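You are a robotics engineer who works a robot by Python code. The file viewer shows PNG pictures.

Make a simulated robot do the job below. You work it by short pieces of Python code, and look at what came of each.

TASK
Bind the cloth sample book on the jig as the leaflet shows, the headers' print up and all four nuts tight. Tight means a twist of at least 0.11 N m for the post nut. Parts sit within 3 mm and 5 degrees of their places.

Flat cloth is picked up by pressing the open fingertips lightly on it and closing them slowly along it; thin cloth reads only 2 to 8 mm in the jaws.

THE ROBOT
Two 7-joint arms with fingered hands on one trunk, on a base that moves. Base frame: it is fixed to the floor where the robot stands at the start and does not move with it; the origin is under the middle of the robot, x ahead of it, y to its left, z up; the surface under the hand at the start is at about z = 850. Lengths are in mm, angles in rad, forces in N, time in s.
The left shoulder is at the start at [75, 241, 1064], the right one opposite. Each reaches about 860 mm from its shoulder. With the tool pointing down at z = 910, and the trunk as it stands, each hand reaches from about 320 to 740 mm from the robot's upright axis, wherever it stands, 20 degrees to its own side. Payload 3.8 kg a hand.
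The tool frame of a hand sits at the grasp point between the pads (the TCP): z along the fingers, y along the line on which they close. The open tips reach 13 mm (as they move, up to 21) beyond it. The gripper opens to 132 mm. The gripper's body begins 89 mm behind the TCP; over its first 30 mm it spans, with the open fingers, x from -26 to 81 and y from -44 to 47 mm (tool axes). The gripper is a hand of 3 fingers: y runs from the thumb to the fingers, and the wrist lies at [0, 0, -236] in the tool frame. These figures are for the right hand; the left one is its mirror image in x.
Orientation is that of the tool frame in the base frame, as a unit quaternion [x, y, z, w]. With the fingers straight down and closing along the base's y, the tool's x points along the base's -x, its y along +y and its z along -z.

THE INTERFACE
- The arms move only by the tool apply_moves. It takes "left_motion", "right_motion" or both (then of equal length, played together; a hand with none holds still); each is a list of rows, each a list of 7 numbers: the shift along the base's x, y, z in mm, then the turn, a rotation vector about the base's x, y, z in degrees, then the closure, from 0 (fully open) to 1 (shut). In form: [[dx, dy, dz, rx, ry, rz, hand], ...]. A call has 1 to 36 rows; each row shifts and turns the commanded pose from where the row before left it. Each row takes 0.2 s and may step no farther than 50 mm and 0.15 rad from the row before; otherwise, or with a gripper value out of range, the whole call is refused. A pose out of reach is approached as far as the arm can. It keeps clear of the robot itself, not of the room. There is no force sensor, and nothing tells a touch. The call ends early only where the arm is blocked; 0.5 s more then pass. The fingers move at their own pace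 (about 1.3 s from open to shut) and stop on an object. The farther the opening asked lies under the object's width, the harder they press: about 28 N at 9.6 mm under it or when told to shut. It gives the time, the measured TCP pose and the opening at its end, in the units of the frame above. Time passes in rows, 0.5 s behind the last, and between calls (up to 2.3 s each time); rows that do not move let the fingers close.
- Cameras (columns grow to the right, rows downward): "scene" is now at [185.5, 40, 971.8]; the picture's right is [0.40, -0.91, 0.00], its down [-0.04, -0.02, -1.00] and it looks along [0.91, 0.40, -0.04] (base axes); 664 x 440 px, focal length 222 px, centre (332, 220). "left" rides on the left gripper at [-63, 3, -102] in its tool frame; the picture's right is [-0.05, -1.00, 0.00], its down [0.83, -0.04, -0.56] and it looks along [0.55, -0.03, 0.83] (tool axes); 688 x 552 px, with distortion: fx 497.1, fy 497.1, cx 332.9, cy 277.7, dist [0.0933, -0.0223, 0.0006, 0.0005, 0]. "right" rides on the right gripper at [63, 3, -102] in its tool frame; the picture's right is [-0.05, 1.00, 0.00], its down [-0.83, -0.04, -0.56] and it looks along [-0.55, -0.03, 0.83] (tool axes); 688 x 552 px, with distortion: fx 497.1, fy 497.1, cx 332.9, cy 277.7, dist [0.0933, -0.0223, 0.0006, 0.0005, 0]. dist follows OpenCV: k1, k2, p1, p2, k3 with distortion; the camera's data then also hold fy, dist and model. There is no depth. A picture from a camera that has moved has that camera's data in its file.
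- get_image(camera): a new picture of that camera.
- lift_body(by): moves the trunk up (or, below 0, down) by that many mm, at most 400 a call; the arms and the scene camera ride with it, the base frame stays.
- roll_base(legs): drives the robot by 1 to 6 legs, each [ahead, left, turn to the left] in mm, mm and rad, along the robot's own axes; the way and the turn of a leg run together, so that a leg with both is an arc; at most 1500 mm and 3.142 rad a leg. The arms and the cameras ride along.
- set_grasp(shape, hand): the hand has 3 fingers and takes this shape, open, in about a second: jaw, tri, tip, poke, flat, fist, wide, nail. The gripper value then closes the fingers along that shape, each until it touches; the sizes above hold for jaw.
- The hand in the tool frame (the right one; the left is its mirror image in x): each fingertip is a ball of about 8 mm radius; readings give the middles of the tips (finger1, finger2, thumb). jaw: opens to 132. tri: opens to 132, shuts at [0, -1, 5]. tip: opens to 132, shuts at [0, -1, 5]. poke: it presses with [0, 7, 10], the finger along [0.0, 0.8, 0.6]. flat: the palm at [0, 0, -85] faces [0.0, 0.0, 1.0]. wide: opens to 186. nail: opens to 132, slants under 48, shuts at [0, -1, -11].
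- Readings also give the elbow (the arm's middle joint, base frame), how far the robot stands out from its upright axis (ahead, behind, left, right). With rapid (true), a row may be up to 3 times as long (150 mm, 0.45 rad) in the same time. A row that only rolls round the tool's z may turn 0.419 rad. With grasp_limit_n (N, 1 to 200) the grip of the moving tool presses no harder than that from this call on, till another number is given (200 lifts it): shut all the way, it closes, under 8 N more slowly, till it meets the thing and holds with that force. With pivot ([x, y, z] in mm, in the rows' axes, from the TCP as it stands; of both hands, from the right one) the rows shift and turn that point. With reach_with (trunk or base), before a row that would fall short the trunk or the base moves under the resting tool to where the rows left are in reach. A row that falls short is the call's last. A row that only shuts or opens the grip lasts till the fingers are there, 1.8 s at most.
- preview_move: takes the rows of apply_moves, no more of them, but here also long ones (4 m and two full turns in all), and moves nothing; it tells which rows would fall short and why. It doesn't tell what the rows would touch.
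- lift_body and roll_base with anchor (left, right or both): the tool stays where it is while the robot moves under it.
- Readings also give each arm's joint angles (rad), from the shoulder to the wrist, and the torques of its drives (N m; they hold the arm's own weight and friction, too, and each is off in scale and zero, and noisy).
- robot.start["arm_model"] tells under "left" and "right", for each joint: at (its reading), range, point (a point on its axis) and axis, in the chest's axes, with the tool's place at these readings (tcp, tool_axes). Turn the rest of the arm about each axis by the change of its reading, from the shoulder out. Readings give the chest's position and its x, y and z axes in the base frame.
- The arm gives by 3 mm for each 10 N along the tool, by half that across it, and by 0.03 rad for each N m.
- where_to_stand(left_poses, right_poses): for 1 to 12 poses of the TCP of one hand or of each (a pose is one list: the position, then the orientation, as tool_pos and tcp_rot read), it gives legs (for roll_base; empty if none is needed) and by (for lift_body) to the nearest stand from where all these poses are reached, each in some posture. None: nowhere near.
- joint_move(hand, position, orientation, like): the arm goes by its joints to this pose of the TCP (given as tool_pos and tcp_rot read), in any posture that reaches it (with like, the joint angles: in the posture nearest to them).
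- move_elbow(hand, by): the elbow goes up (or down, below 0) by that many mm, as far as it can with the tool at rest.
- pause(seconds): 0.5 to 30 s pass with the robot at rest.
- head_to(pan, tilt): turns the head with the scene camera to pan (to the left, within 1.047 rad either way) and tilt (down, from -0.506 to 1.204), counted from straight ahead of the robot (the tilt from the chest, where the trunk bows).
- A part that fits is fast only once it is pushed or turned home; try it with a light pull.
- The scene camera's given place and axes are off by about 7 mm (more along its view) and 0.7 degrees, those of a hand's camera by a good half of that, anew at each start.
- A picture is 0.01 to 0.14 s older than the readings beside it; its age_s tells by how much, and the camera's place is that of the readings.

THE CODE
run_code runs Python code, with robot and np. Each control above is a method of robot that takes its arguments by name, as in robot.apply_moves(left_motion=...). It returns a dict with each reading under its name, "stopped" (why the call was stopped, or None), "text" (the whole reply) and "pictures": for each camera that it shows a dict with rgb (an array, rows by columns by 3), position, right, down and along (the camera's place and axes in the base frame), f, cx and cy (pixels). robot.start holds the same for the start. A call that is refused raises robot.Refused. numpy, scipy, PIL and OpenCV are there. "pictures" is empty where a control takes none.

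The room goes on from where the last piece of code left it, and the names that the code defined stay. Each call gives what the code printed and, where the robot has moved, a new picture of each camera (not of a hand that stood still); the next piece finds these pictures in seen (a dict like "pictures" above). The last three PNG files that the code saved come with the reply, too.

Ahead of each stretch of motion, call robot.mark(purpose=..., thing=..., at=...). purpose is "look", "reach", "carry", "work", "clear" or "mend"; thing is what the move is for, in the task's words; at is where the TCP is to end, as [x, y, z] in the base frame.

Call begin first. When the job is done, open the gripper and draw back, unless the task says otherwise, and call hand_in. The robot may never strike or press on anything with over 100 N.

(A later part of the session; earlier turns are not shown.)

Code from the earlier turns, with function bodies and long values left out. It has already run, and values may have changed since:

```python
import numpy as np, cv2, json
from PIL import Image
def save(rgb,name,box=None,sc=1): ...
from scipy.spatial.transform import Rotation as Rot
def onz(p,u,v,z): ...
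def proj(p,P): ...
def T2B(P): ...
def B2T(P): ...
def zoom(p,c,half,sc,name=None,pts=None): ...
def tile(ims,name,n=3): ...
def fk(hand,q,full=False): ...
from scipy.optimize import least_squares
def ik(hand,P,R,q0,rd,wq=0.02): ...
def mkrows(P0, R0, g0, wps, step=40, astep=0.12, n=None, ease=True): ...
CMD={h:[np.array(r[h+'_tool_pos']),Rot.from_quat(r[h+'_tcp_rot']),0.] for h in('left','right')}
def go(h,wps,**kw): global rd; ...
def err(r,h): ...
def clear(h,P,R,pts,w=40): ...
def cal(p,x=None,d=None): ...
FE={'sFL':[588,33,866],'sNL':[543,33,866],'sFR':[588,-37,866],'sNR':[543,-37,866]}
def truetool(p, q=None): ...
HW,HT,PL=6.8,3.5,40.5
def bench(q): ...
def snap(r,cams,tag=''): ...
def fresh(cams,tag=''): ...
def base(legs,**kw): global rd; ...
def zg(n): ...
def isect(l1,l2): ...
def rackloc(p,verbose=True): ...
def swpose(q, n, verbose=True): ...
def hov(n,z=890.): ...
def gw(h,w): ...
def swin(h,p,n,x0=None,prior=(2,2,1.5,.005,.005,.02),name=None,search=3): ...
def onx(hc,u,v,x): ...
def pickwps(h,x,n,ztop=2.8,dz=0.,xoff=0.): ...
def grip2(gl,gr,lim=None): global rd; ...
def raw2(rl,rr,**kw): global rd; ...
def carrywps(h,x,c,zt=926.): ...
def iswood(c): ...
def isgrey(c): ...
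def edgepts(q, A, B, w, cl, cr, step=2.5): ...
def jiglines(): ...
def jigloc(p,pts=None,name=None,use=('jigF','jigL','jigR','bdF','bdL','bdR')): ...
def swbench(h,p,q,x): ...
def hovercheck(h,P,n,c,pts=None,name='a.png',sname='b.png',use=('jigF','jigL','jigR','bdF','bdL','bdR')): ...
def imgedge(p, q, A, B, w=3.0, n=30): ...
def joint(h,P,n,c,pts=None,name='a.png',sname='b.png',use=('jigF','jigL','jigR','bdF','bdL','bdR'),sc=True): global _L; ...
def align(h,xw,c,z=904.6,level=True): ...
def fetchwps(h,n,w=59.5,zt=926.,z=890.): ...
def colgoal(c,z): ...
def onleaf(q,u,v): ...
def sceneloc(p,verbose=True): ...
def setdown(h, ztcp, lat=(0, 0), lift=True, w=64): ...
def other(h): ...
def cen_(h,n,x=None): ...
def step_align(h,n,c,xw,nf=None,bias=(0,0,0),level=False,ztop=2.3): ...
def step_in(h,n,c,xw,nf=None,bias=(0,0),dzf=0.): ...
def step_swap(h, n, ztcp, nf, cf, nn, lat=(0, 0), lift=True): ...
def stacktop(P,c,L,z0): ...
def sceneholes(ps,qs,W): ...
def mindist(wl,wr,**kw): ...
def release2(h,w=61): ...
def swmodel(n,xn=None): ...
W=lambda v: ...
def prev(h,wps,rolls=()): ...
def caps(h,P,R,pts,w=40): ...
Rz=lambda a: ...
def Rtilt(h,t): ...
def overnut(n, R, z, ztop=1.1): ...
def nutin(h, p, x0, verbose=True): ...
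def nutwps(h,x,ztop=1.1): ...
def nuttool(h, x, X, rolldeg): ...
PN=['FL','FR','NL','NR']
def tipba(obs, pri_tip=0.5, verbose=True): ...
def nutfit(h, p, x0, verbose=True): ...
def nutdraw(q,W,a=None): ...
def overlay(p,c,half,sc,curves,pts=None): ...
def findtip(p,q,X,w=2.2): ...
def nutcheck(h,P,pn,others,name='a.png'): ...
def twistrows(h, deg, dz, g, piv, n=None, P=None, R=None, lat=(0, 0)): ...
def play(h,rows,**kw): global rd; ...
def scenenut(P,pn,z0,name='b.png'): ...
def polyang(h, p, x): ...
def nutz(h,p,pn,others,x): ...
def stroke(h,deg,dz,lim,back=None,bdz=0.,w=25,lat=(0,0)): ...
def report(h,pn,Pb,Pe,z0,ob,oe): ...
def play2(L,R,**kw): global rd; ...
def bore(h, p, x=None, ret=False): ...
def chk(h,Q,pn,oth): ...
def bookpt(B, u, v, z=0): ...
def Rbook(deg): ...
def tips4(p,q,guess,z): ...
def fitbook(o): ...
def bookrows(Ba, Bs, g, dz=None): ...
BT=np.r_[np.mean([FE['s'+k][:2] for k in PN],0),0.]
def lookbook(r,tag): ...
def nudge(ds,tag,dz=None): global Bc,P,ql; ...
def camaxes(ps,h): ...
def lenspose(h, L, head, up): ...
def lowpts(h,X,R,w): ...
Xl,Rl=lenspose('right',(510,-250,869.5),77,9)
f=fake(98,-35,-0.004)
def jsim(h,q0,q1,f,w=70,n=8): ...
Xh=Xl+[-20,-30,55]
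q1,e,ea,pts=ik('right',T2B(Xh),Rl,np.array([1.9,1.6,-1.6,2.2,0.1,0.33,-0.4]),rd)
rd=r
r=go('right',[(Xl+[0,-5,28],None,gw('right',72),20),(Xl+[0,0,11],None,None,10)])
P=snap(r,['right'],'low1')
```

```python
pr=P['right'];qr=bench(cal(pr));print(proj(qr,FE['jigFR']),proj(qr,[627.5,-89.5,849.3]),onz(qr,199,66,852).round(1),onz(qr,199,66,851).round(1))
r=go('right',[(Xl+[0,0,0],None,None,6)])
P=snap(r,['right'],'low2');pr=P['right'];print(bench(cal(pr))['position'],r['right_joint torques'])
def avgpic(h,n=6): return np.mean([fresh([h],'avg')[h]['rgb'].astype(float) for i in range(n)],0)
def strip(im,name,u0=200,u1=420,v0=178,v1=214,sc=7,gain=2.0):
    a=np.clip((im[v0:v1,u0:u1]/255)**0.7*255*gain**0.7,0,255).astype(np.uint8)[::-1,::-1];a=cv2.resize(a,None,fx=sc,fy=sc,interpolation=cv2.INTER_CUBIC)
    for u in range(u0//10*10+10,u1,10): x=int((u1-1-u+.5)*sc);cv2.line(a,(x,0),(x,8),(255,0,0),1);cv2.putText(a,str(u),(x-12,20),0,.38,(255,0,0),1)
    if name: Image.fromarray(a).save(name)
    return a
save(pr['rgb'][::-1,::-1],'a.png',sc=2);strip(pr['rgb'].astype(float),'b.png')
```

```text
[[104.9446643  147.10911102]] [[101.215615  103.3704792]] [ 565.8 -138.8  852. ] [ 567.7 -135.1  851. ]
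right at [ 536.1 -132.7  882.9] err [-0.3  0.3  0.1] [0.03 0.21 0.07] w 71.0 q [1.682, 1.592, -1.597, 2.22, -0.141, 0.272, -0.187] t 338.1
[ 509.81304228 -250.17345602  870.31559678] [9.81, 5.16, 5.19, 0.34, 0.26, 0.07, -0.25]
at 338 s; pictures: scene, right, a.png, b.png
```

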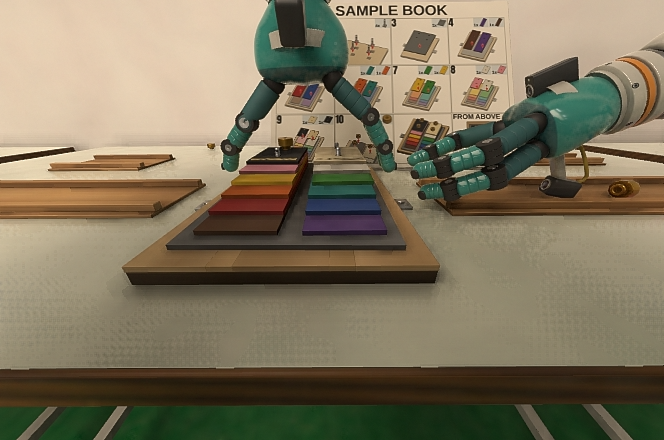

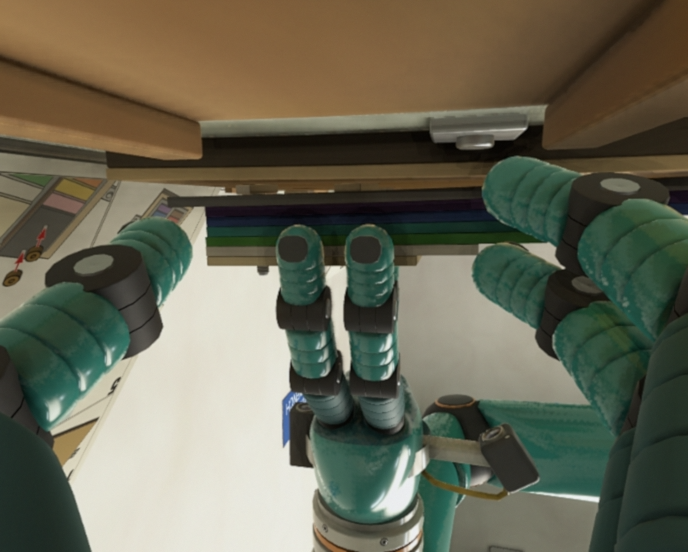

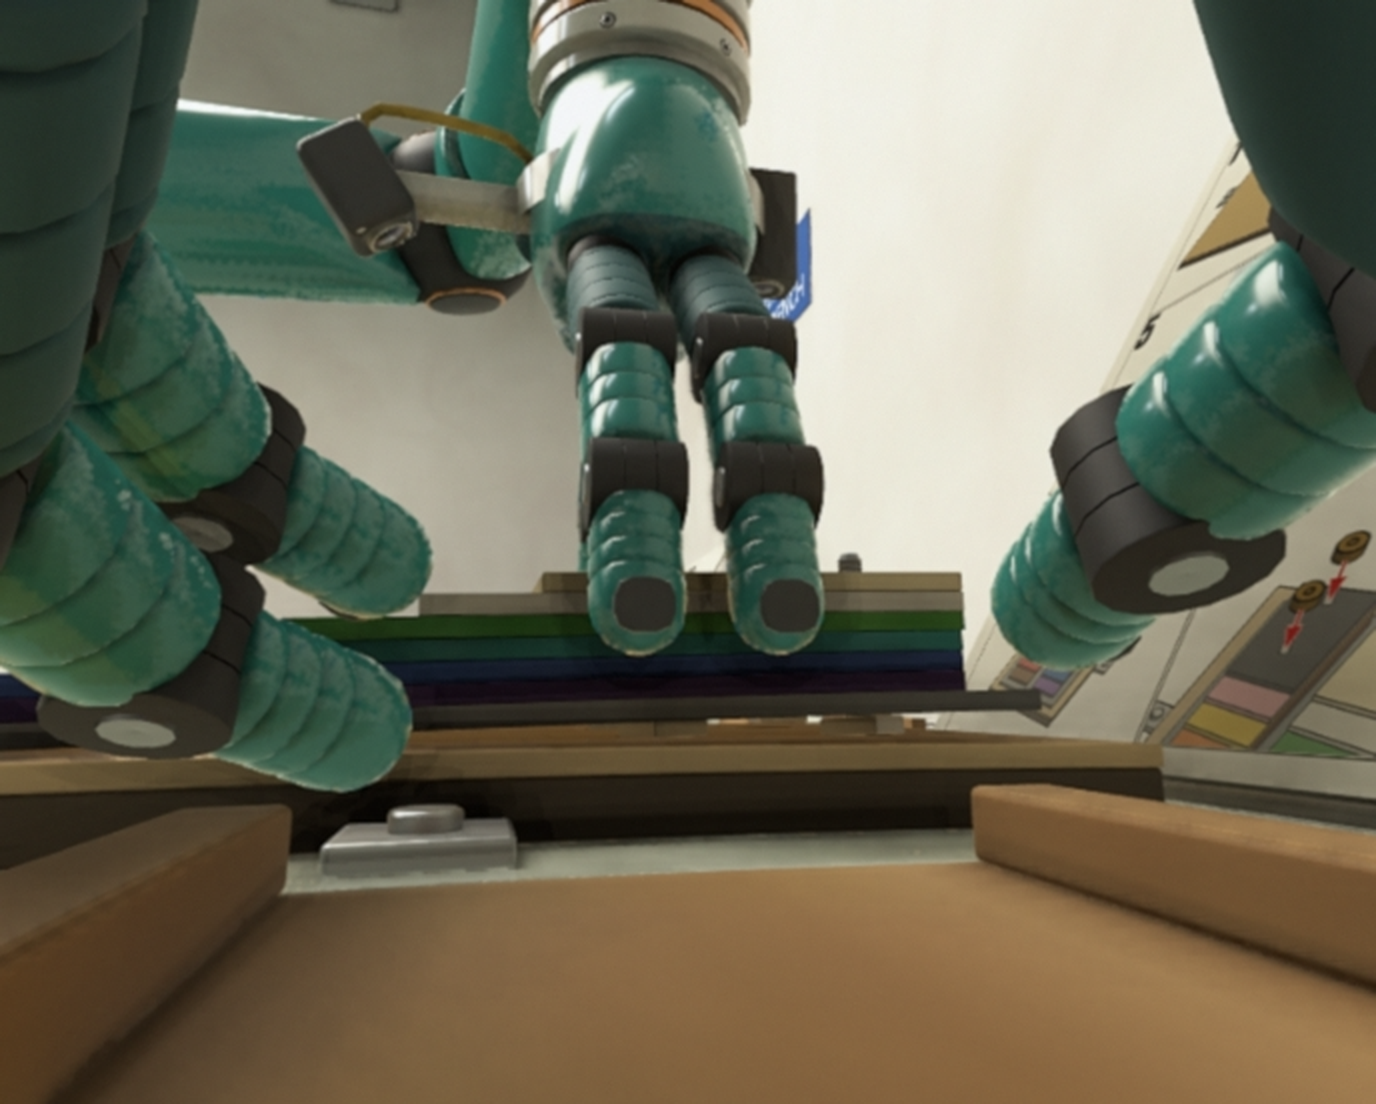

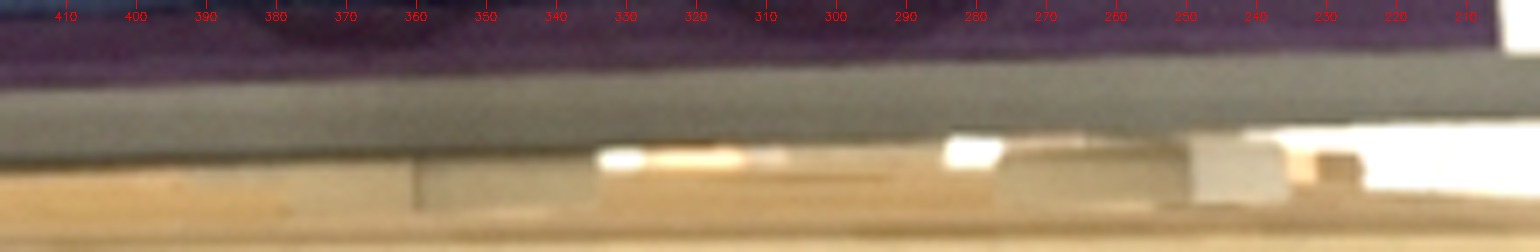

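```python
im=avgpic('right',8);LOW=im
def stretch(im,u0,u1,v0,v1,sc,name=None,lo=None,hi=None):
    a=im[v0:v1,u0:u1];lo=np.percentile(a,3,axis=(0,1)) if lo is None else lo;hi=np.percentile(a,90,axis=(0,1)) if hi is None else hi
    a=np.clip((a-lo)/(hi-lo)*235,0,255).astype(np.uint8)[::-1,::-1];a=cv2.resize(a,None,fx=sc,fy=sc,interpolation=cv2.INTER_CUBIC)
    for u in range(u0//5*5+5,u1,5): x=int((u1-1-u+.5)*sc);cv2.line(a,(x,0),(x,8),(255,0,0),1);cv2.putText(a,str(u),(x-12,20),0,.38,(255,0,0),1)
    if name: Image.fromarray(a).save(name)
    return a
tile([stretch(im,320,415,178,198,15),stretch(im,225,320,178,198,15)],'a.png',1)
np.set_printoptions(linewidth=200,suppress=True)
for v in(186,187,188,189): print(v,(im[v,368:400,0]/im[v,368:400,2]).round(2))
for v in(188,189,190,191,192): print(v,im[v,280:318,1].round())
```

```text
186 [1.96 1.94 1.94 1.92 1.93 1.94 1.94 1.94 1.95 1.99 2.08 2.16 2.23 2.24 2.27 2.27 2.28 2.28 2.31 2.3  2.29 2.29 2.27 2.28 2.31 2.36 2.46 2.43 2.42 2.42 2.44 2.47]
187 [1.93 1.92 1.91 1.91 1.92 1.93 1.94 1.93 1.94 1.95 1.99 2.07 2.08 2.08 2.08 2.08 2.07 2.05 2.09 2.09 2.09 2.07 2.07 2.07 2.08 2.18 2.33 2.31 2.25 2.23 2.23 2.25]
188 [1.9  1.88 1.89 1.88 1.88 1.89 1.9  1.88 1.88 1.85 1.89 1.89 1.9  1.85 1.86 1.86 1.83 1.82 1.84 1.86 1.85 1.84 1.82 1.82 1.86 1.92 1.98 2.02 2.04 2.05 2.04 2.02]
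189 [1.83 1.82 1.8  1.79 1.8  1.81 1.8  1.8  1.79 1.77 1.76 1.74 1.73 1.72 1.71 1.72 1.69 1.7  1.73 1.72 1.72 1.71 1.71 1.71 1.77 1.82 1.91 1.99 2.01 2.07 2.08 2.07]
188 [73. 72. 71. 71. 71. 71. 71. 71. 70. 70. 71. 70. 67. 63. 61. 61. 61. 61. 60. 61. 61. 60. 60. 59. 58. 57. 57. 58. 60. 62. 62. 62. 63. 64. 64. 65. 66. 68.]
189 [88. 88. 89. 89. 84. 78. 74. 73. 74. 74. 73. 72. 72. 71. 71. 71. 71. 71. 71. 71. 71. 72. 71. 71. 71. 71. 72. 73. 74. 74. 74. 72. 71. 74. 79. 82. 83. 83.]
190 [138. 138. 142. 137. 113.  90.  77.  75.  75.  74.  72.  72.  71.  72.  73.  73.  74.  74.  75.  75.  74.  74.  75.  76.  76.  77.  80.  86.  91.  91.  89.  87.  86.  92. 108. 118. 123. 124.]
191 [204. 204. 207. 193. 136.  93.  80.  77.  78.  77.  76.  75.  75.  74.  75.  75.  76.  78.  80.  80.  79.  78.  78.  78.  79.  80.  82.  91. 102. 103. 102. 100.  98. 105. 121. 134. 140. 141.]
192 [222. 222. 222. 207. 133.  81.  74.  74.  73.  73.  72.  73.  74.  73.  72.  72.  72.  74.  75.  76.  75.  71.  70.  70.  71.  71.  70.  76.  86.  86.  81.  80.  78.  76.  84.  93.  98.  95.]
at 338 s; pictures: a.png
```

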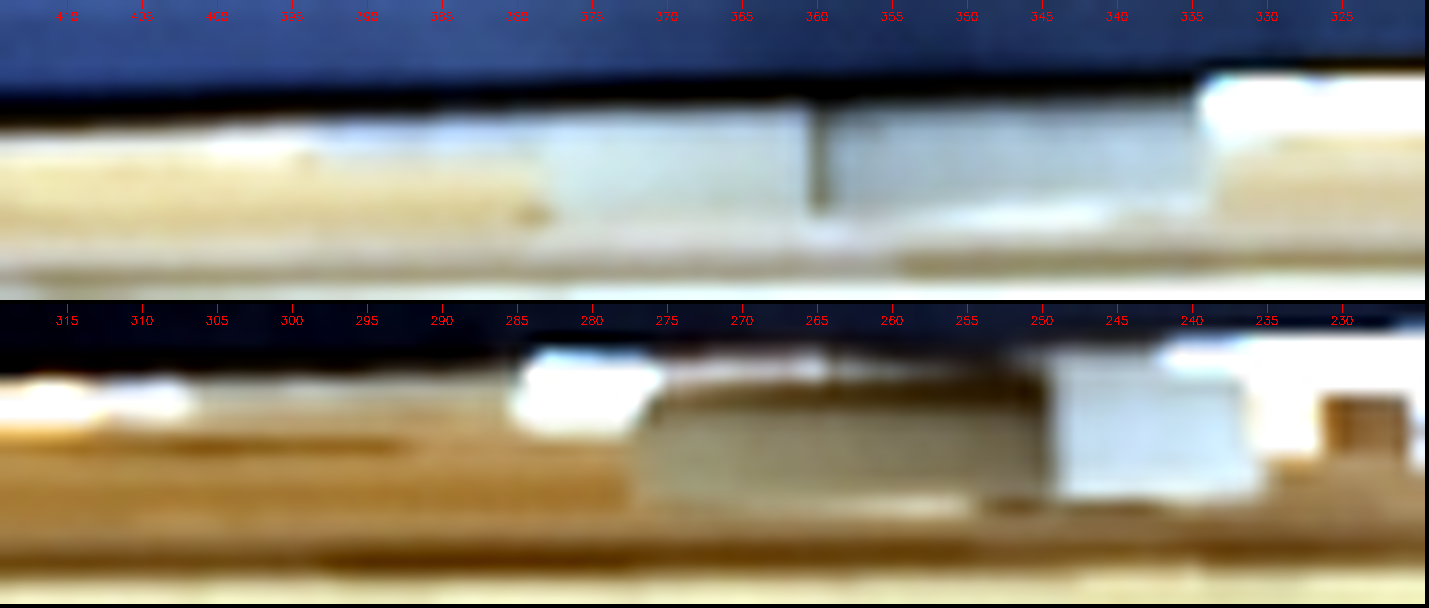

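```python
prl=P['right'];ql0=P if False else None
Pl=fresh(['left'],'rel');pl=Pl['left'];ql=jigloc(pl,None,None,('jigF','jigL','jigR'));print('TCP',B2T(truetool(pl,ql)[0]).round(2),'cmd',B2T(CMD['left'][0]).round(2))
o=tips4(pl,ql,dict(FR=(175,480),NR=(140,341),NL=(493,353),FL=(454,512)),dict(FR=904.3,NR=904.3,NL=904.3,FL=910.4));B1=fitbook(o)
def headuv(q,X,psi,z=865.5):
    a=np.radians(psi+45+90*np.arange(4));C=np.c_[X[0]+HW*2**.5*np.cos(a),X[1]+HW*2**.5*np.sin(a),np.full(4,z)];u=proj(q,C)[:,0];d=np.linalg.norm(C-q['position'],axis=1);i=np.argsort(u);m=i[1:3][d[i[1:3]].argmin()]
    return np.array([u[i[0]],u[m],u[i[3]]])
def fithead(q,X,us):
    us=np.array(us,float);k=np.isfinite(us)
    r=min((least_squares(lambda v:np.r_[(headuv(q,[X[0]+v[1],X[1]],v[0])-us)[k],v[1]*.15],[a,0]) for a in range(-40,50,15)),key=lambda r:r.cost);return round((r.x[0]+45)%90-45,1),round(r.x[1],2),r.fun.round(1)
qr=bench(cal(prl))
for k,us in dict(FR=(235.6,249.3,277.2),NR=(333.8,359.7,377.8),FL=(284.5,307,313),NL=(np.nan,np.nan,393.5)).items(): print(k,fithead(qr,o[k],us))
for a in range(0,91,10): print(a,headuv(qr,o['NL'],a).round(1))
```

```text
loc left 0 pts 2 lines d [ 0.51 -0.72 -0.    0.01  0.05 -0.02] res [-0.2  0.1  0.4 -0.3]
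[('jigF', 6), ('jigL', 33)]
TCP [547.25  -1.27 878.86] cmd [547.35  -1.46 879.13]
FR [591.13 -34.99 904.3 ] (array([175.57774088, 480.76834797]), np.float32(3.3800209))
NR [546.7  -35.73 904.3 ] (array([141.21659345, 341.78558316]), np.float32(2.945455))
NL [547.83  34.56 904.3 ] (array([491.70042873, 354.08474132]), np.float32(5.9121366))
FL [592.1   32.47 910.4 ] None
book [569.44  -0.93  -0.71] target [568.65   0.76] res [ 0.3 -1.3 -0.3  0.2 -0.4 -0.2  0.4  1.3]
FR (np.float64(41.2), np.float64(3.34), array([ 0.1,  0.1, -0.2,  0.5]))
NR (np.float64(25.3), np.float64(2.01), array([-0.1,  0. ,  0.1,  0.3]))
FL (np.float64(-1.0), np.float64(2.64), array([-0.3,  0.2,  0.1,  0.4]))
NL (np.float64(-14.8), np.float64(0.0), array([-0.,  0.]))
0 [365.8 390.4 393. ]
10 [364.3 387.8 394.7]
20 [363.2 384.9 395.9]
30 [362.7 381.9 396.6]
40 [362.6 378.8 396.8]
50 [363.1 375.8 396.5]
60 [364.1 372.9 395.7]
70 [365.5 370.2 394.4]
80 [367.4 367.8 392.6]
90 [365.8 390.4 393. ]
at 338 s; pictures: none, as the robot has not moved
```

```python
X=np.array([594.5,-1.9,875.3]);robot.mark(purpose='mend',thing='the sample book: take the board near its far end to turn the post heads square',at=[float(v) for v in T2B(X)])
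wl=[((585,-1.9,879),Rbook(-0.7),None,20),(X,None,gw('left',160),8)]
print(robot.preview_move(left_motion=mkrows(*CMD['left'],wl)[0])['text'].split('\n')[0])
r=go('left',wl);r=play('left',[[0,0,0,0,0,0,gw('left',135)]],grasp_limit_n=7)
P=snap(r,['left','right'],'gripFar');save(P['right']['rgb'][::-1,::-1],'a.png',(250,200,600,420),4)
```

```text
every row is in reach
left at [595.3  -1.6 874.7] err [ 0.8  0.3 -0.6] [-0.02  0.36 -0.42] w 158.0 q [2.051, 0.808, -1.384, 1.682, 1.702, -1.499, -0.269] t 339.6
left at [593.7  -1.4 876.4] err [-0.8  0.5  1.1] [-0.05  0.25 -0.41] w 146.2 q [2.051, 0.81, -1.382, 1.682, 1.702, -1.499, -0.269] t 340.7
   tips [[-12.5, 80.4, 1.4], [11.6, 80.6, 1.0], [-0.1, -82.5, 0.0]] tq [15.49, 3.26, 4.52, -0.54, -0.01, -0.28, 0.04]
at 341 s; pictures: scene, left, a.png
```

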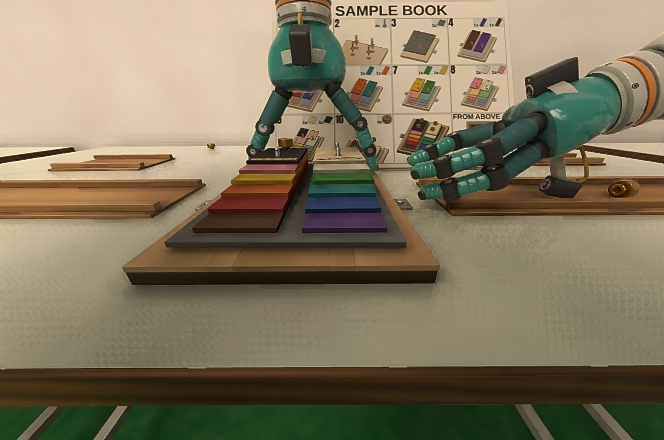

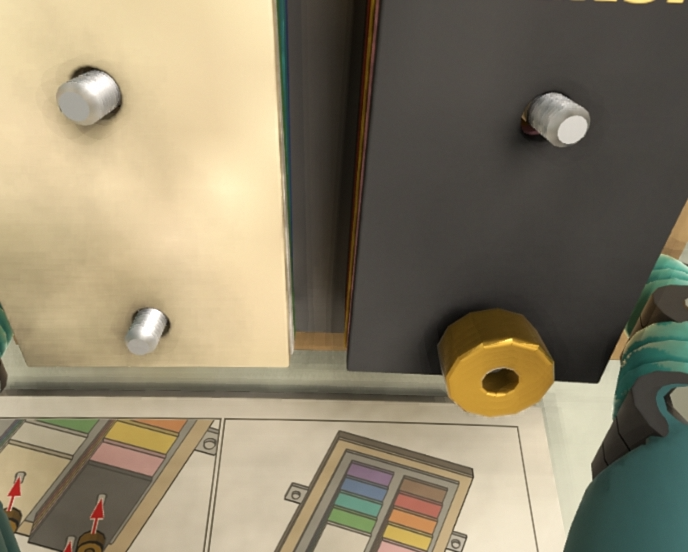

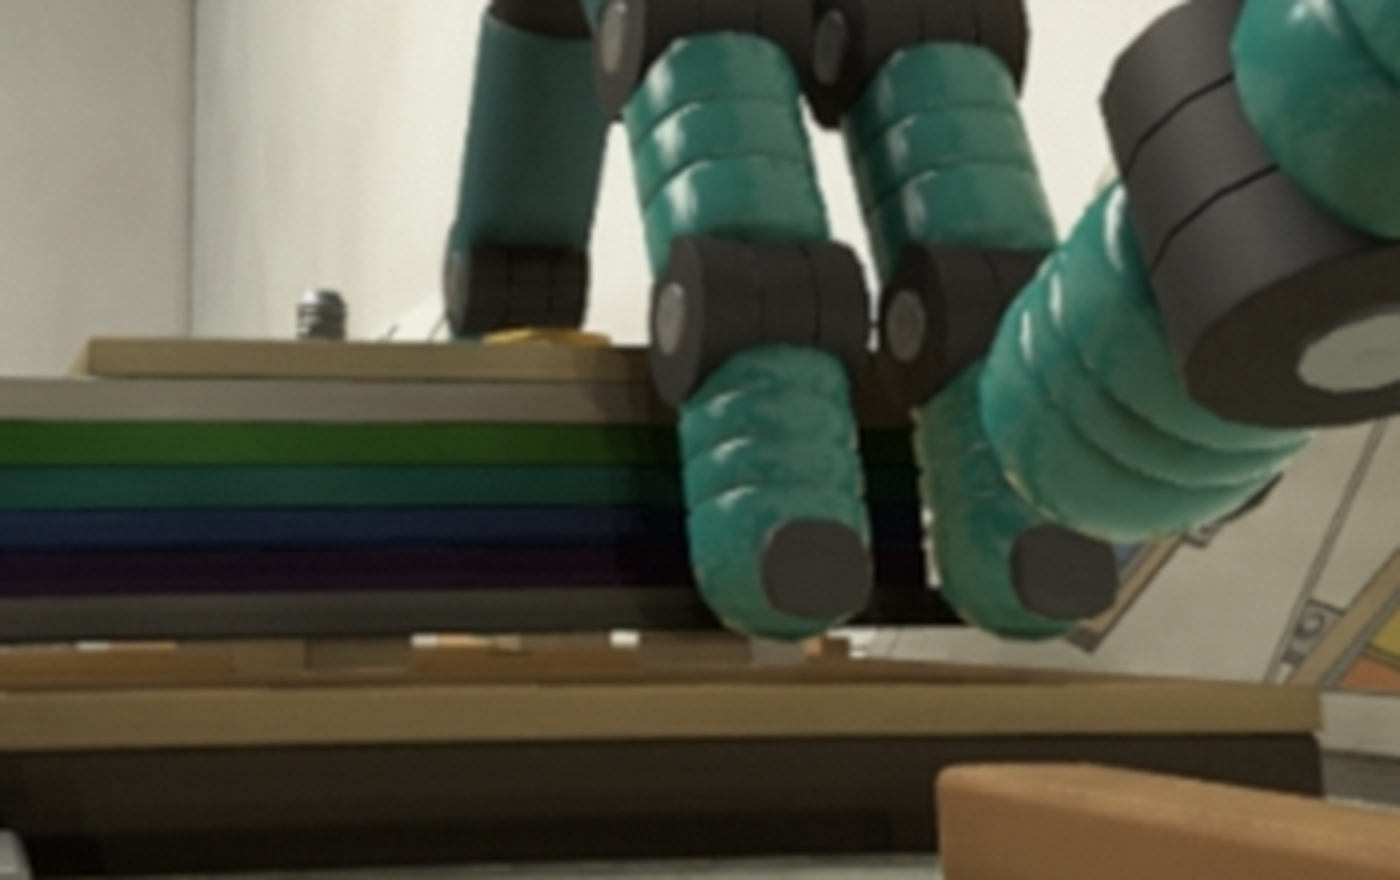

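```python
Bc=np.array([569.4,-0.9,-0.7]);SREL={k:FE['s'+k][:2]-BT[:2] for k in PN}
def arc(Ba,deg,piv=(0,0),shift=(0,0),step=3.5):
    n=max(3,int(np.ceil(max(abs(deg)/step,np.hypot(*shift)/5)))+1);w=np.ones(n);w[0]=w[-1]=.5;t=np.cumsum(w)/w.sum();C=bookpt(Ba,*piv)[:2];o=[]
    for a in t:
        d=Ba[2]+deg*a;o.append(np.r_[C+np.array(shift)*a-bookpt([0,0,d],*piv)[:2],d])
    return o
def look2(r,tag,n=5):
    global P,IM,QR
    P=snap(r,['left','right'],tag);IM=(P['right']['rgb']+avgpic('right',n)*n)/(n+1);QR=bench(cal(P['right']))
    U={k:headuv(QR,bookpt(Bc,*SREL[k])+[2.5,0,0],0) for k in PN};print('book',Bc.round(1),{k:v.round(0).tolist() for k,v in U.items()})
    c=int(np.mean([v.mean() for v in U.values()]));tile([stretch(IM,c-10,c+130,178,200,11,lo=np.array([15,12,8]),hi=np.array([135,115,95])),stretch(IM,c-120,c+20,178,200,11,lo=np.array([15,12,8]),hi=np.array([135,115,95]))],'a.png',1)
def moves(Bs,dz0=0,tag='',dz1=0):
    global Bc
    g=CMD['left'][2];rows=([[0,0,float(dz0),0,0,0,g]] if dz0 else [])+bookrows(Bc,Bs,g)+([[0,0,float(dz1),0,0,0,g]] if dz1 else []);r=play('left',rows);Bc=np.array(Bs[-1]);look2(r,tag);return r
look2(rd,'gripFar');Image.open('a.png').save('b.png')
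robot.mark(purpose='mend',thing='the post heads: turn them square with the board',at=[float(v) for v in CMD['left'][0]])
r=moves(arc(Bc,-25,shift=(-2,0)),-1.5,'press1')
```

```text
book [569.4  -0.9  -0.7] {'FL': [285.0, 307.0, 314.0], 'FR': [236.0, 266.0, 276.0], 'NL': [362.0, 387.0, 390.0], 'NR': [337.0, 369.0, 374.0]}
left at [590.  -13.  874.6] err [ 0.3 -0.5  0.8] [-0.1   0.54  0.16] w 146.9 q [2.058, 0.782, -1.375, 1.672, 1.709, -1.51, -0.677] t 343.1
   tips [[-12.5, 80.4, 1.4], [11.6, 80.6, 1.0], [0.2, -81.1, 0.2]] tq [15.37, 4.16, 4.3, -0.35, -0.03, -0.41, -0.04]
book [567.4  -0.9 -25.7] {'FL': [259.0, 282.0, 290.0], 'FR': [272.0, 303.0, 312.0], 'NL': [338.0, 361.0, 365.0], 'NR': [375.0, 407.0, 409.0]}
at 343 s; pictures: scene, left, b.png, a.png
```

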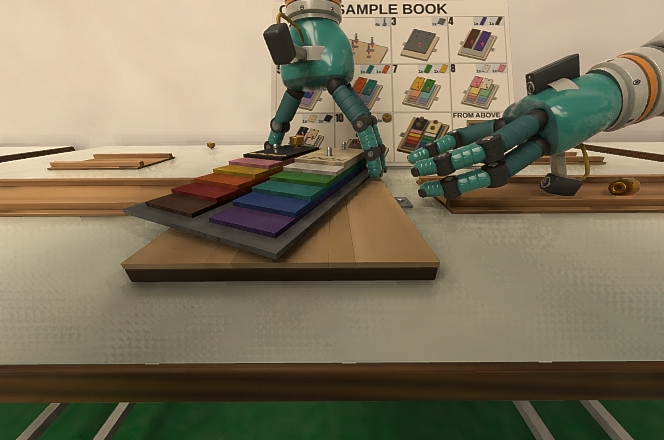

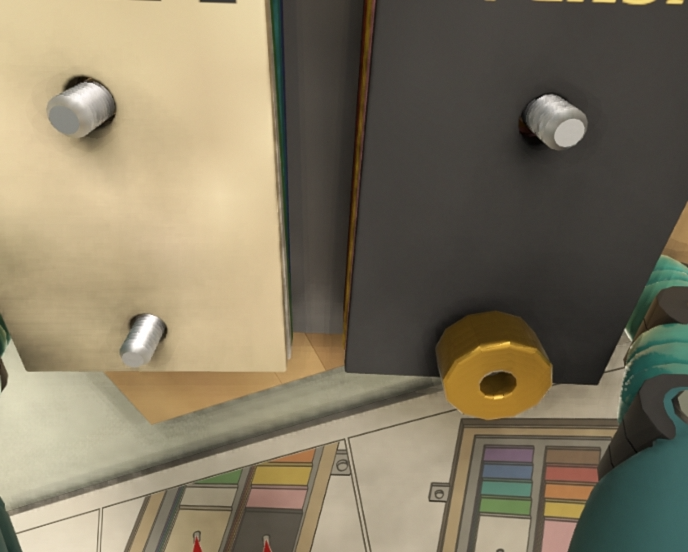

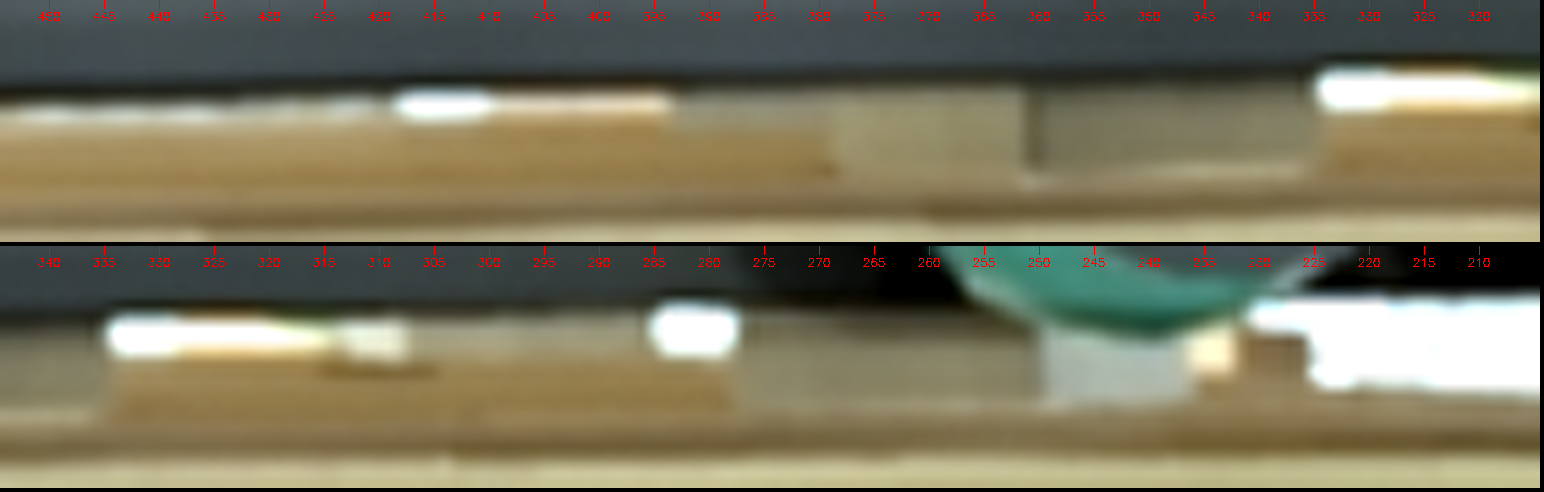

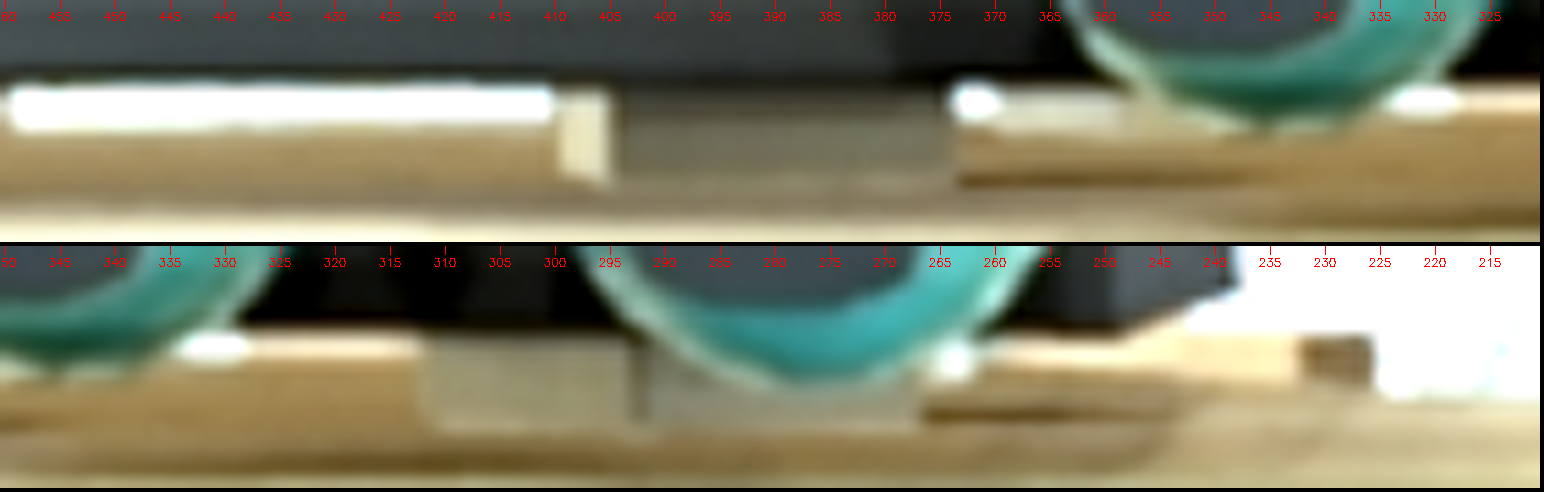

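```python
def yaws(**kw):
    for k,us in kw.items(): print(k,fithead(QR,bookpt(Bc,*SREL[k]),us))
yaws(NR=(373.5,405,409.6),FR=(266.5,292.3,312),NL=(334.5,358,369.5))
for v in(187,188,189,190,191): print(v,IM[v,330:374,1].round().astype(int))
stretch(IM,325,385,182,196,25,'a.png',lo=np.array([40,35,25]),hi=np.array([135,115,95]));
```

```text
NR (np.float64(4.2), np.float64(2.72), array([ 0.3, -0.2, -0. ,  0.4]))
FR (np.float64(20.5), np.float64(3.88), array([ 0.4, -0.1, -0.3,  0.6]))
NL (np.float64(18.6), np.float64(2.11), array([ 2.1, -0.8, -1.2,  0.3]))
187 [75 75 75 76 76 76 75 75 72 70 72 74 75 77 77 70 67 69 72 77 85 85 85 85 85 86 86 87 88 90 90 88 86 85 83 82 81 82 82 80 74 68 68 67]
188 [ 78  80  80  81  81  81  79  76  70  70  77  80  82  80  75  64  64  76  86  95 100  94  92  91  91  91  91  93  92  97 100 100 101 102 103 103 102 103 104 103  96  88  85  80]
189 [108 108 107 102  94  86  78  70  62  62  64  64  63  61  56  51  51  58  66  77  87  92  94  92  91  92  93  92  92  98 104 106 108 108 110 111 110 108 108 109 114 122 124 110]
190 [157 156 152 139 113  88  68  57  52  52  51  49  47  45  43  42  43  46  48  53  60  68  72  75  81  90  92  90  88  94 100 103 104 104 105 107 106 103 102 107 132 163 171 150]
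191 [140 142 137 120  92  70  58  52  50  49  48  46  45  44  44  45  45  45  46  47  49  52  55  60  68  82  90  82  68  68  73  76  76  77  78  78  78  76  75  79 102 133 142 124]
at 343 s; pictures: a.png
```

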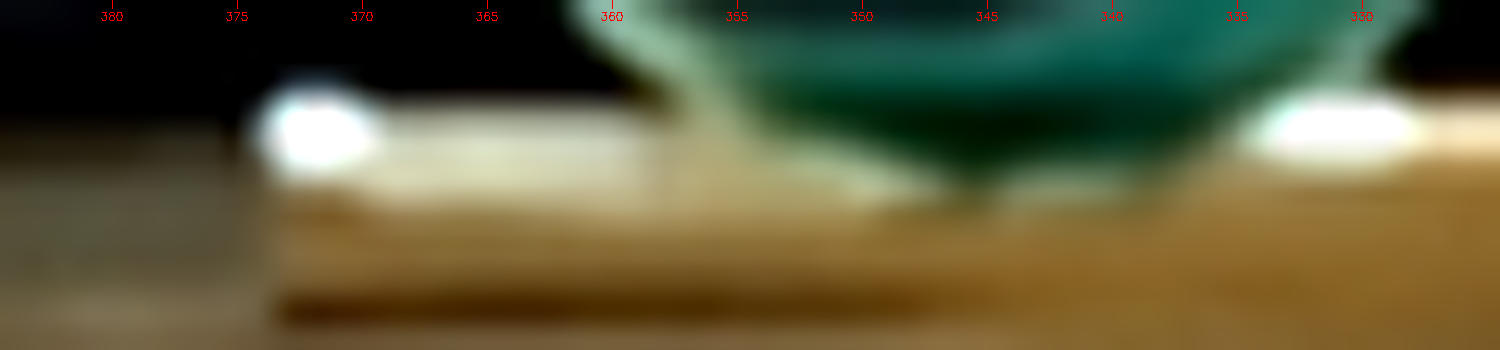

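```python
r=moves(arc(Bc,25.7,shift=(-2,1.4)),4.5,'lift1')
```

```text
left at [590.2   0.5 881.5] err [-0.3  0.6  3.2] [-0.43  0.1  -0.17] w 132.8 q [2.059, 0.824, -1.37, 1.703, 1.71, -1.51, -0.243] t 345.7
   tips [[-11.8, 76.0, 4.4], [12.5, 75.6, 4.1], [-0.5, -76.7, 3.1]] tq [13.36, 2.9, 2.99, -0.21, -0.16, -0.07, 0.25]
book [565.4   0.5   0. ] {'FL': [292.0, 315.0, 321.0], 'FR': [244.0, 273.0, 283.0], 'NL': [370.0, 394.0, 397.0], 'NR': [345.0, 377.0, 381.0]}
at 346 s; pictures: scene, left, a.png
```

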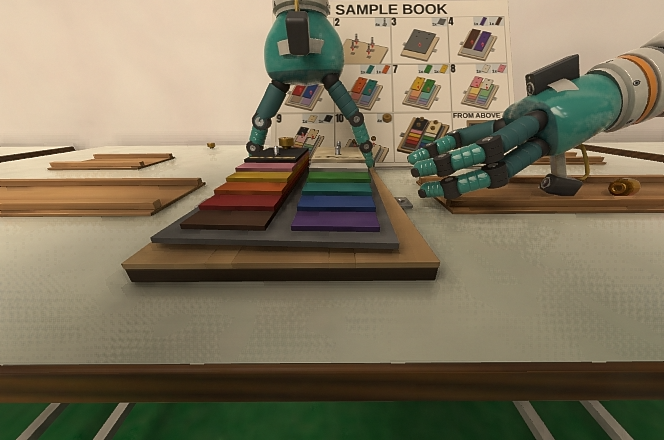

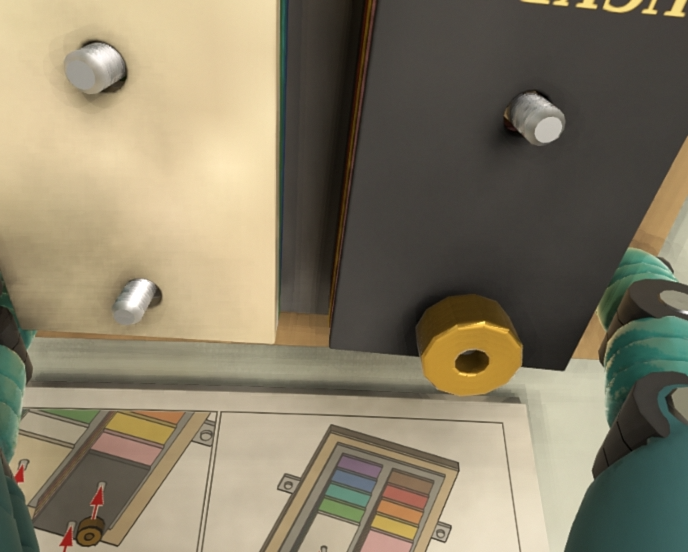

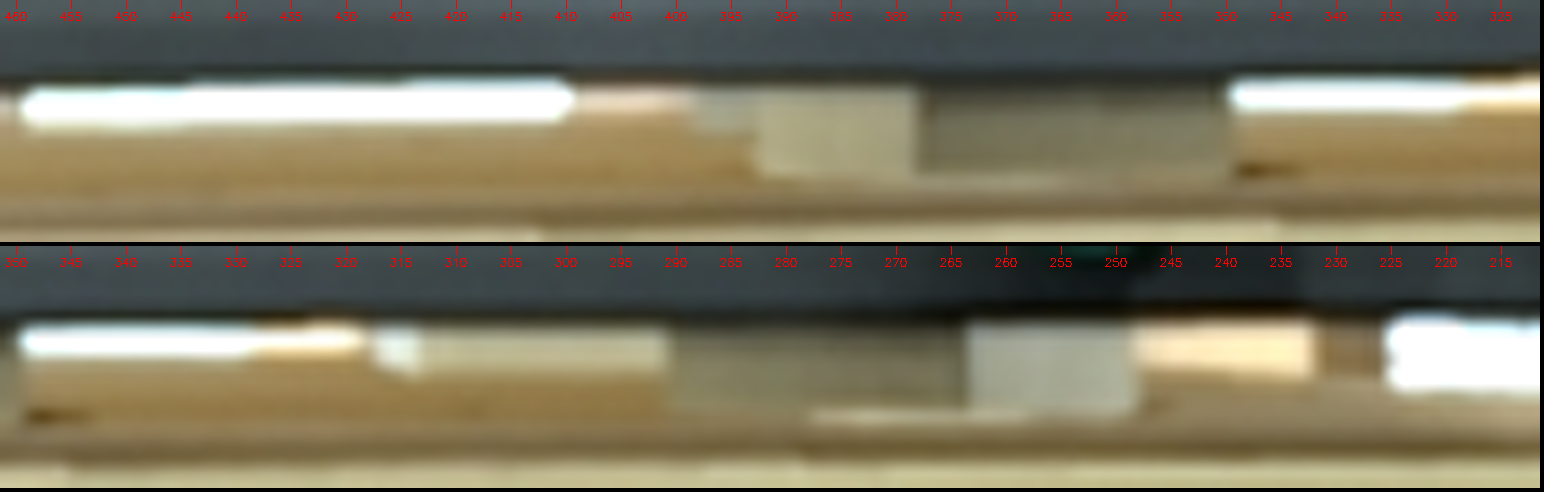

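```python
r=play('left',[[0,0,0,0,0,0,gw('left',160)]])
def bookpose(guessB,zt=904.3,zn=909.3,use=PN):
    pl=P['left'];ql=jigloc(pl,None,None,('jigF','jigL','jigR'));qb=bench(ql);print('TCP',B2T(truetool(pl,ql)[0]).round(2),'cmd',B2T(CMD['left'][0]).round(2));o={};pts=[]
    for k in use:
        if k=='FL': continue
        X=bookpt(guessB,*SREL[k],zt);f=findtip(pl,ql,X,5)
        if f: o[k]=onz(qb,*f[0],zt);pts.append(f[0]);print(k,o[k].round(2),round(float(f[1]),1))
    zoom(pl,(344,276),(344,276),1,'b.png',pts);return fitbook(o),o
look2(r,'open2');B,o=bookpose(np.array([563,-1,-3.5]));Bc=B.copy()
yaws(NR=(349.3,378,392.5),FR=(248,263.5,290.7))
```

```text
left at [590.8   0.3 877.5] err [ 0.3  0.5 -0.8] [ 0.06  0.23 -0.06] w 161.4 q [2.058, 0.82, -1.375, 1.703, 1.705, -1.51, -0.239] t 346.7
   tips [[-12.7, 87.5, -4.0], [12.1, 88.1, -4.9], [0.0, -89.0, -5.1]] tq [16.33, 3.01, 4.67, -0.48, -0.02, -0.11, 0.02]
book [565.4   0.5   0. ] {'FL': [292.0, 315.0, 321.0], 'FR': [245.0, 274.0, 284.0], 'NL': [370.0, 395.0, 397.0], 'NR': [345.0, 377.0, 382.0]}
loc left 0 pts 2 lines d [-0.07 -0.84  0.18  0.03 -0.01 -0.02] res [ 0.  -0.1 -0.  -0. ]
[('jigF', 11), ('jigL', 14)]
TCP [590.62   0.06 877.69] cmd [590.51  -0.19 878.3 ]
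FR [586.37 -38.57 904.3 ] 2.7
NL [546.03  34.86 904.3 ] 6.1
book [566.2   -1.85  -3.85] target [568.65   0.76] res [-0.1  0.2  0.1 -0.2]
NR (np.float64(19.3), np.float64(0.77), array([-0. ,  0. ,  0. ,  0.1]))
FR (np.float64(39.3), np.float64(0.57), array([-0. , -0. ,  0. ,  0.1]))
at 347 s; pictures: scene, left, a.png, b.png
```

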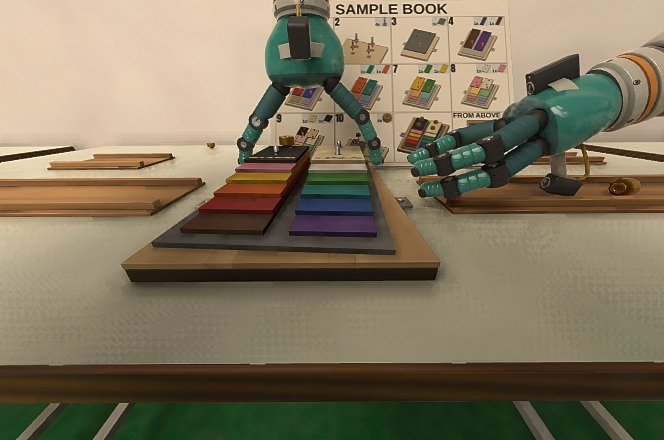

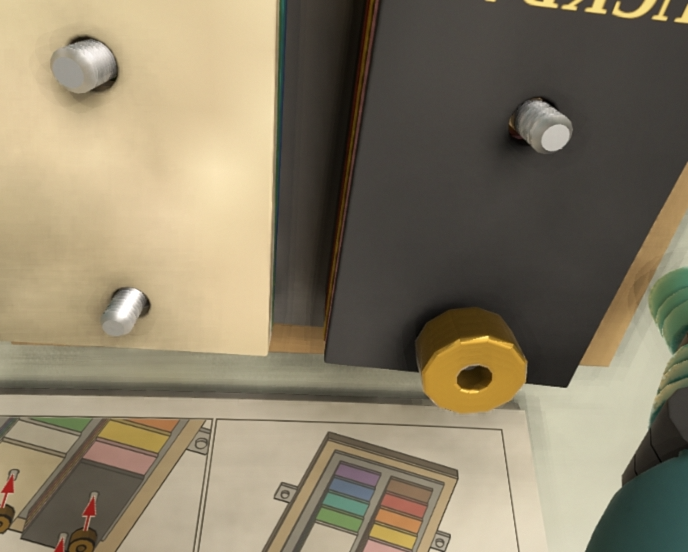

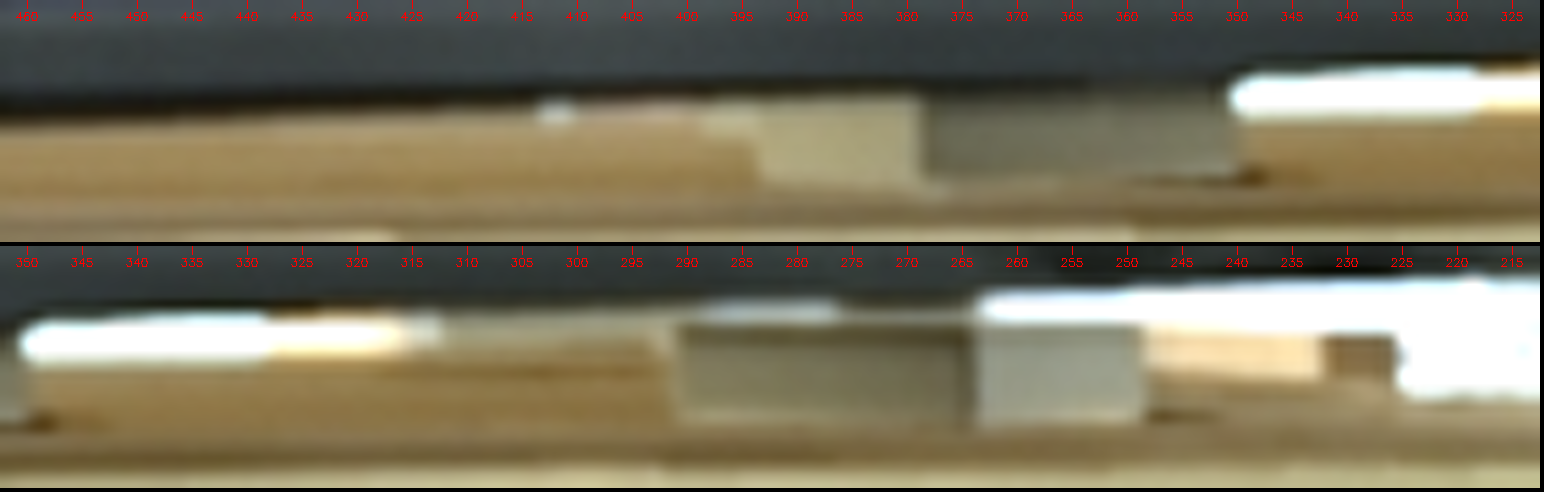

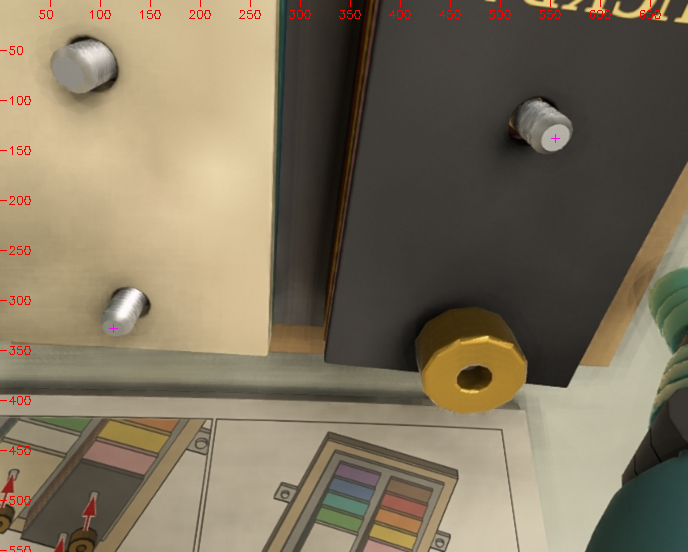

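```python
def regrip(z,u=22,v=-1.0,lim=7,w0=156):
    X=bookpt(Bc,u,v,z);r=go('left',[(X,Rbook(Bc[2]),gw('left',w0),8)]);return X
robot.mark(purpose='mend',thing='the post heads: turn them square with the board',at=[float(v) for v in T2B(bookpt(Bc,22,-1,874.5))])
regrip(874.5,w0=158);g=gw('left',135)
rows=[[0,0,0,0,0,0,g]];CMD['left'][2]=g;Bs=arc(Bc,-23,shift=(1,1));rows+=bookrows(Bc,Bs,g);r=play('left',rows,grasp_limit_n=6);Bc=np.array(Bs[-1]);look2(r,'press2')
```

```text
left at [588.3  -3.8 873.9] err [ 0.2  0.5 -0.6] [-0.04  0.23 -0.16] w 158.2 q [2.07, 0.812, -1.395, 1.705, 1.71, -1.494, -0.295] t 347.4
left at [585.4 -12.3 875.4] err [-1.  -0.6  0.9] [-0.04  0.13  0.06] w 146.8 q [2.053, 0.787, -1.363, 1.695, 1.698, -1.518, -0.684] t 349.9
   tips [[-12.4, 81.3, 1.0], [11.9, 81.0, 1.5], [-0.4, -82.3, 0.3]] tq [15.28, 4.75, 4.67, -0.3, -0.25, -0.44, -0.18]
book [567.2  -0.9 -26.9] {'FL': [259.0, 282.0, 290.0], 'FR': [275.0, 307.0, 315.0], 'NL': [338.0, 361.0, 365.0], 'NR': [378.0, 409.0, 411.0]}
at 350 s; pictures: scene, left, a.png
```

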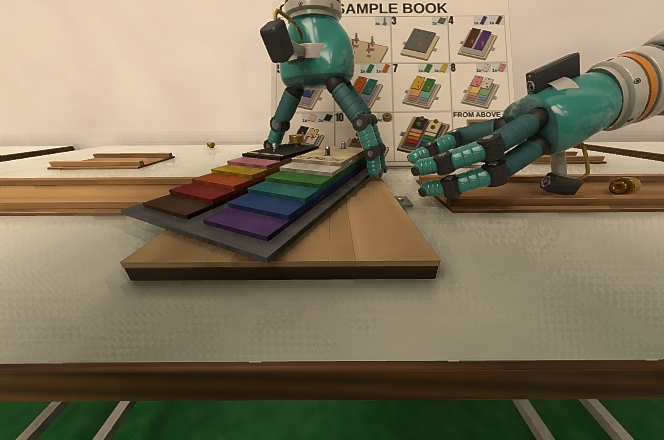

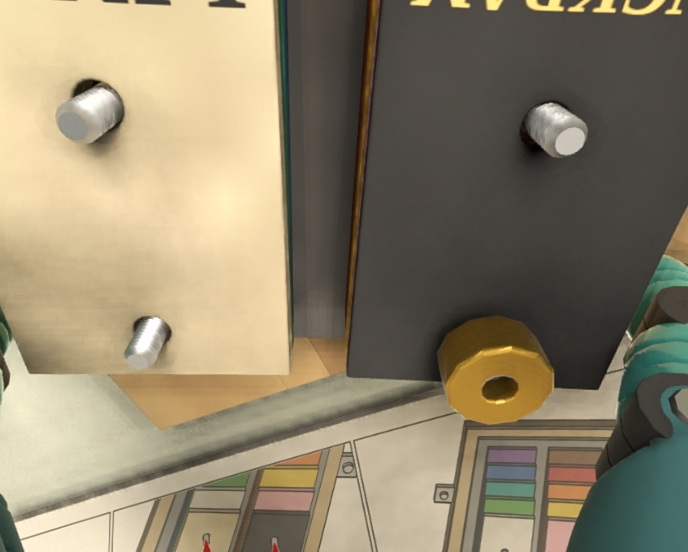

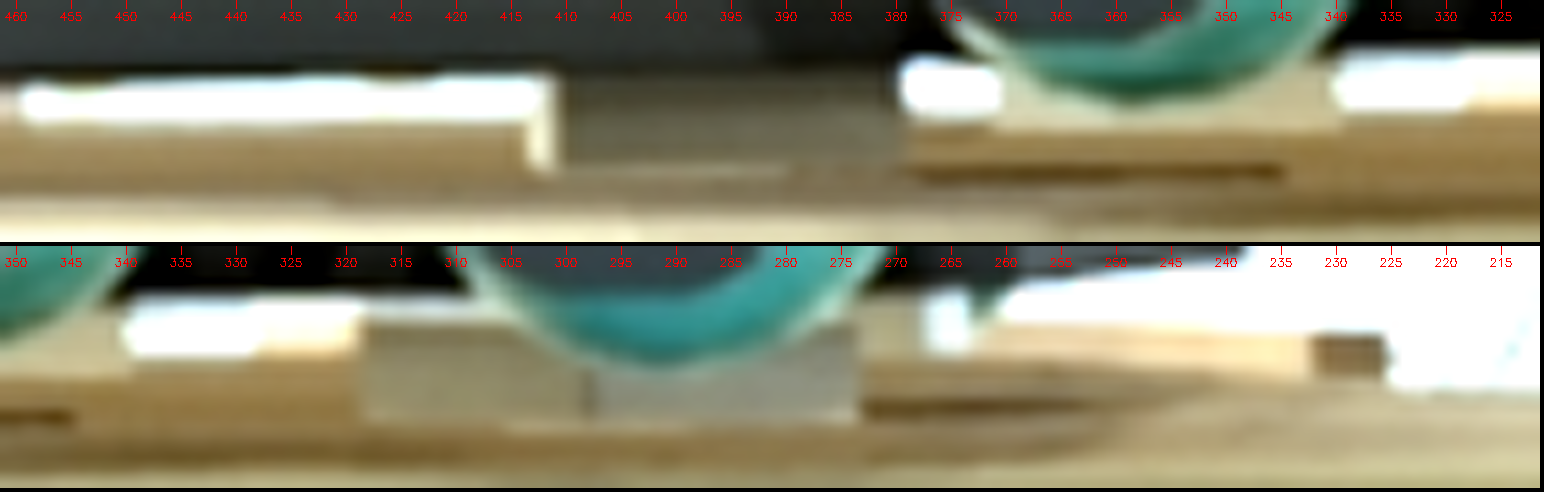

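```python
yaws(NR=(379,411,413.3),FR=(273.3,298,318.5))
pr=P['right']
zoom(dict(rgb=IM.astype(np.uint8)),(110,175),16,14,'b.png')
a=np.clip(IM*1.6,0,255).astype(np.uint8)
zoom(dict(rgb=a),(320,195),(80,22),9,'a.png',pts=proj(QR,[[u,-89.6,863.7] for u in(530,545,560,575)]+[np.r_[bookpt(Bc,*SREL['NL'])[:2],863.7],np.r_[bookpt(Bc,*SREL['FR'])[:2],863.7]]))
print(proj(QR,FE['jigFR']))
Rt=Rot.from_quat(rd['left_tcp_rot']);T=np.array([B2T(np.array(rd['left_tool_pos'])+Rt.apply(t)) for t in rd['left_fingertips']]);print(T.round(1),proj(QR,T-[0,0,8]).round(1))
```

```text
NR (np.float64(0.7), np.float64(1.76), array([ 0.4, -0.3, -0. ,  0.3]))
FR (np.float64(23.3), np.float64(2.4), array([ 0.1, -0. , -0.1,  0.4]))
[[110.72503384 179.62729499]]
[[537.4 -79.  875.4]
 [559.1 -89.8 874.9]
 [622.4  61.2 874.1]] [[366.5 191. ]
 [296.1 189.2]
 [271.4 192.9]]
at 350 s; pictures: b.png, a.png
```

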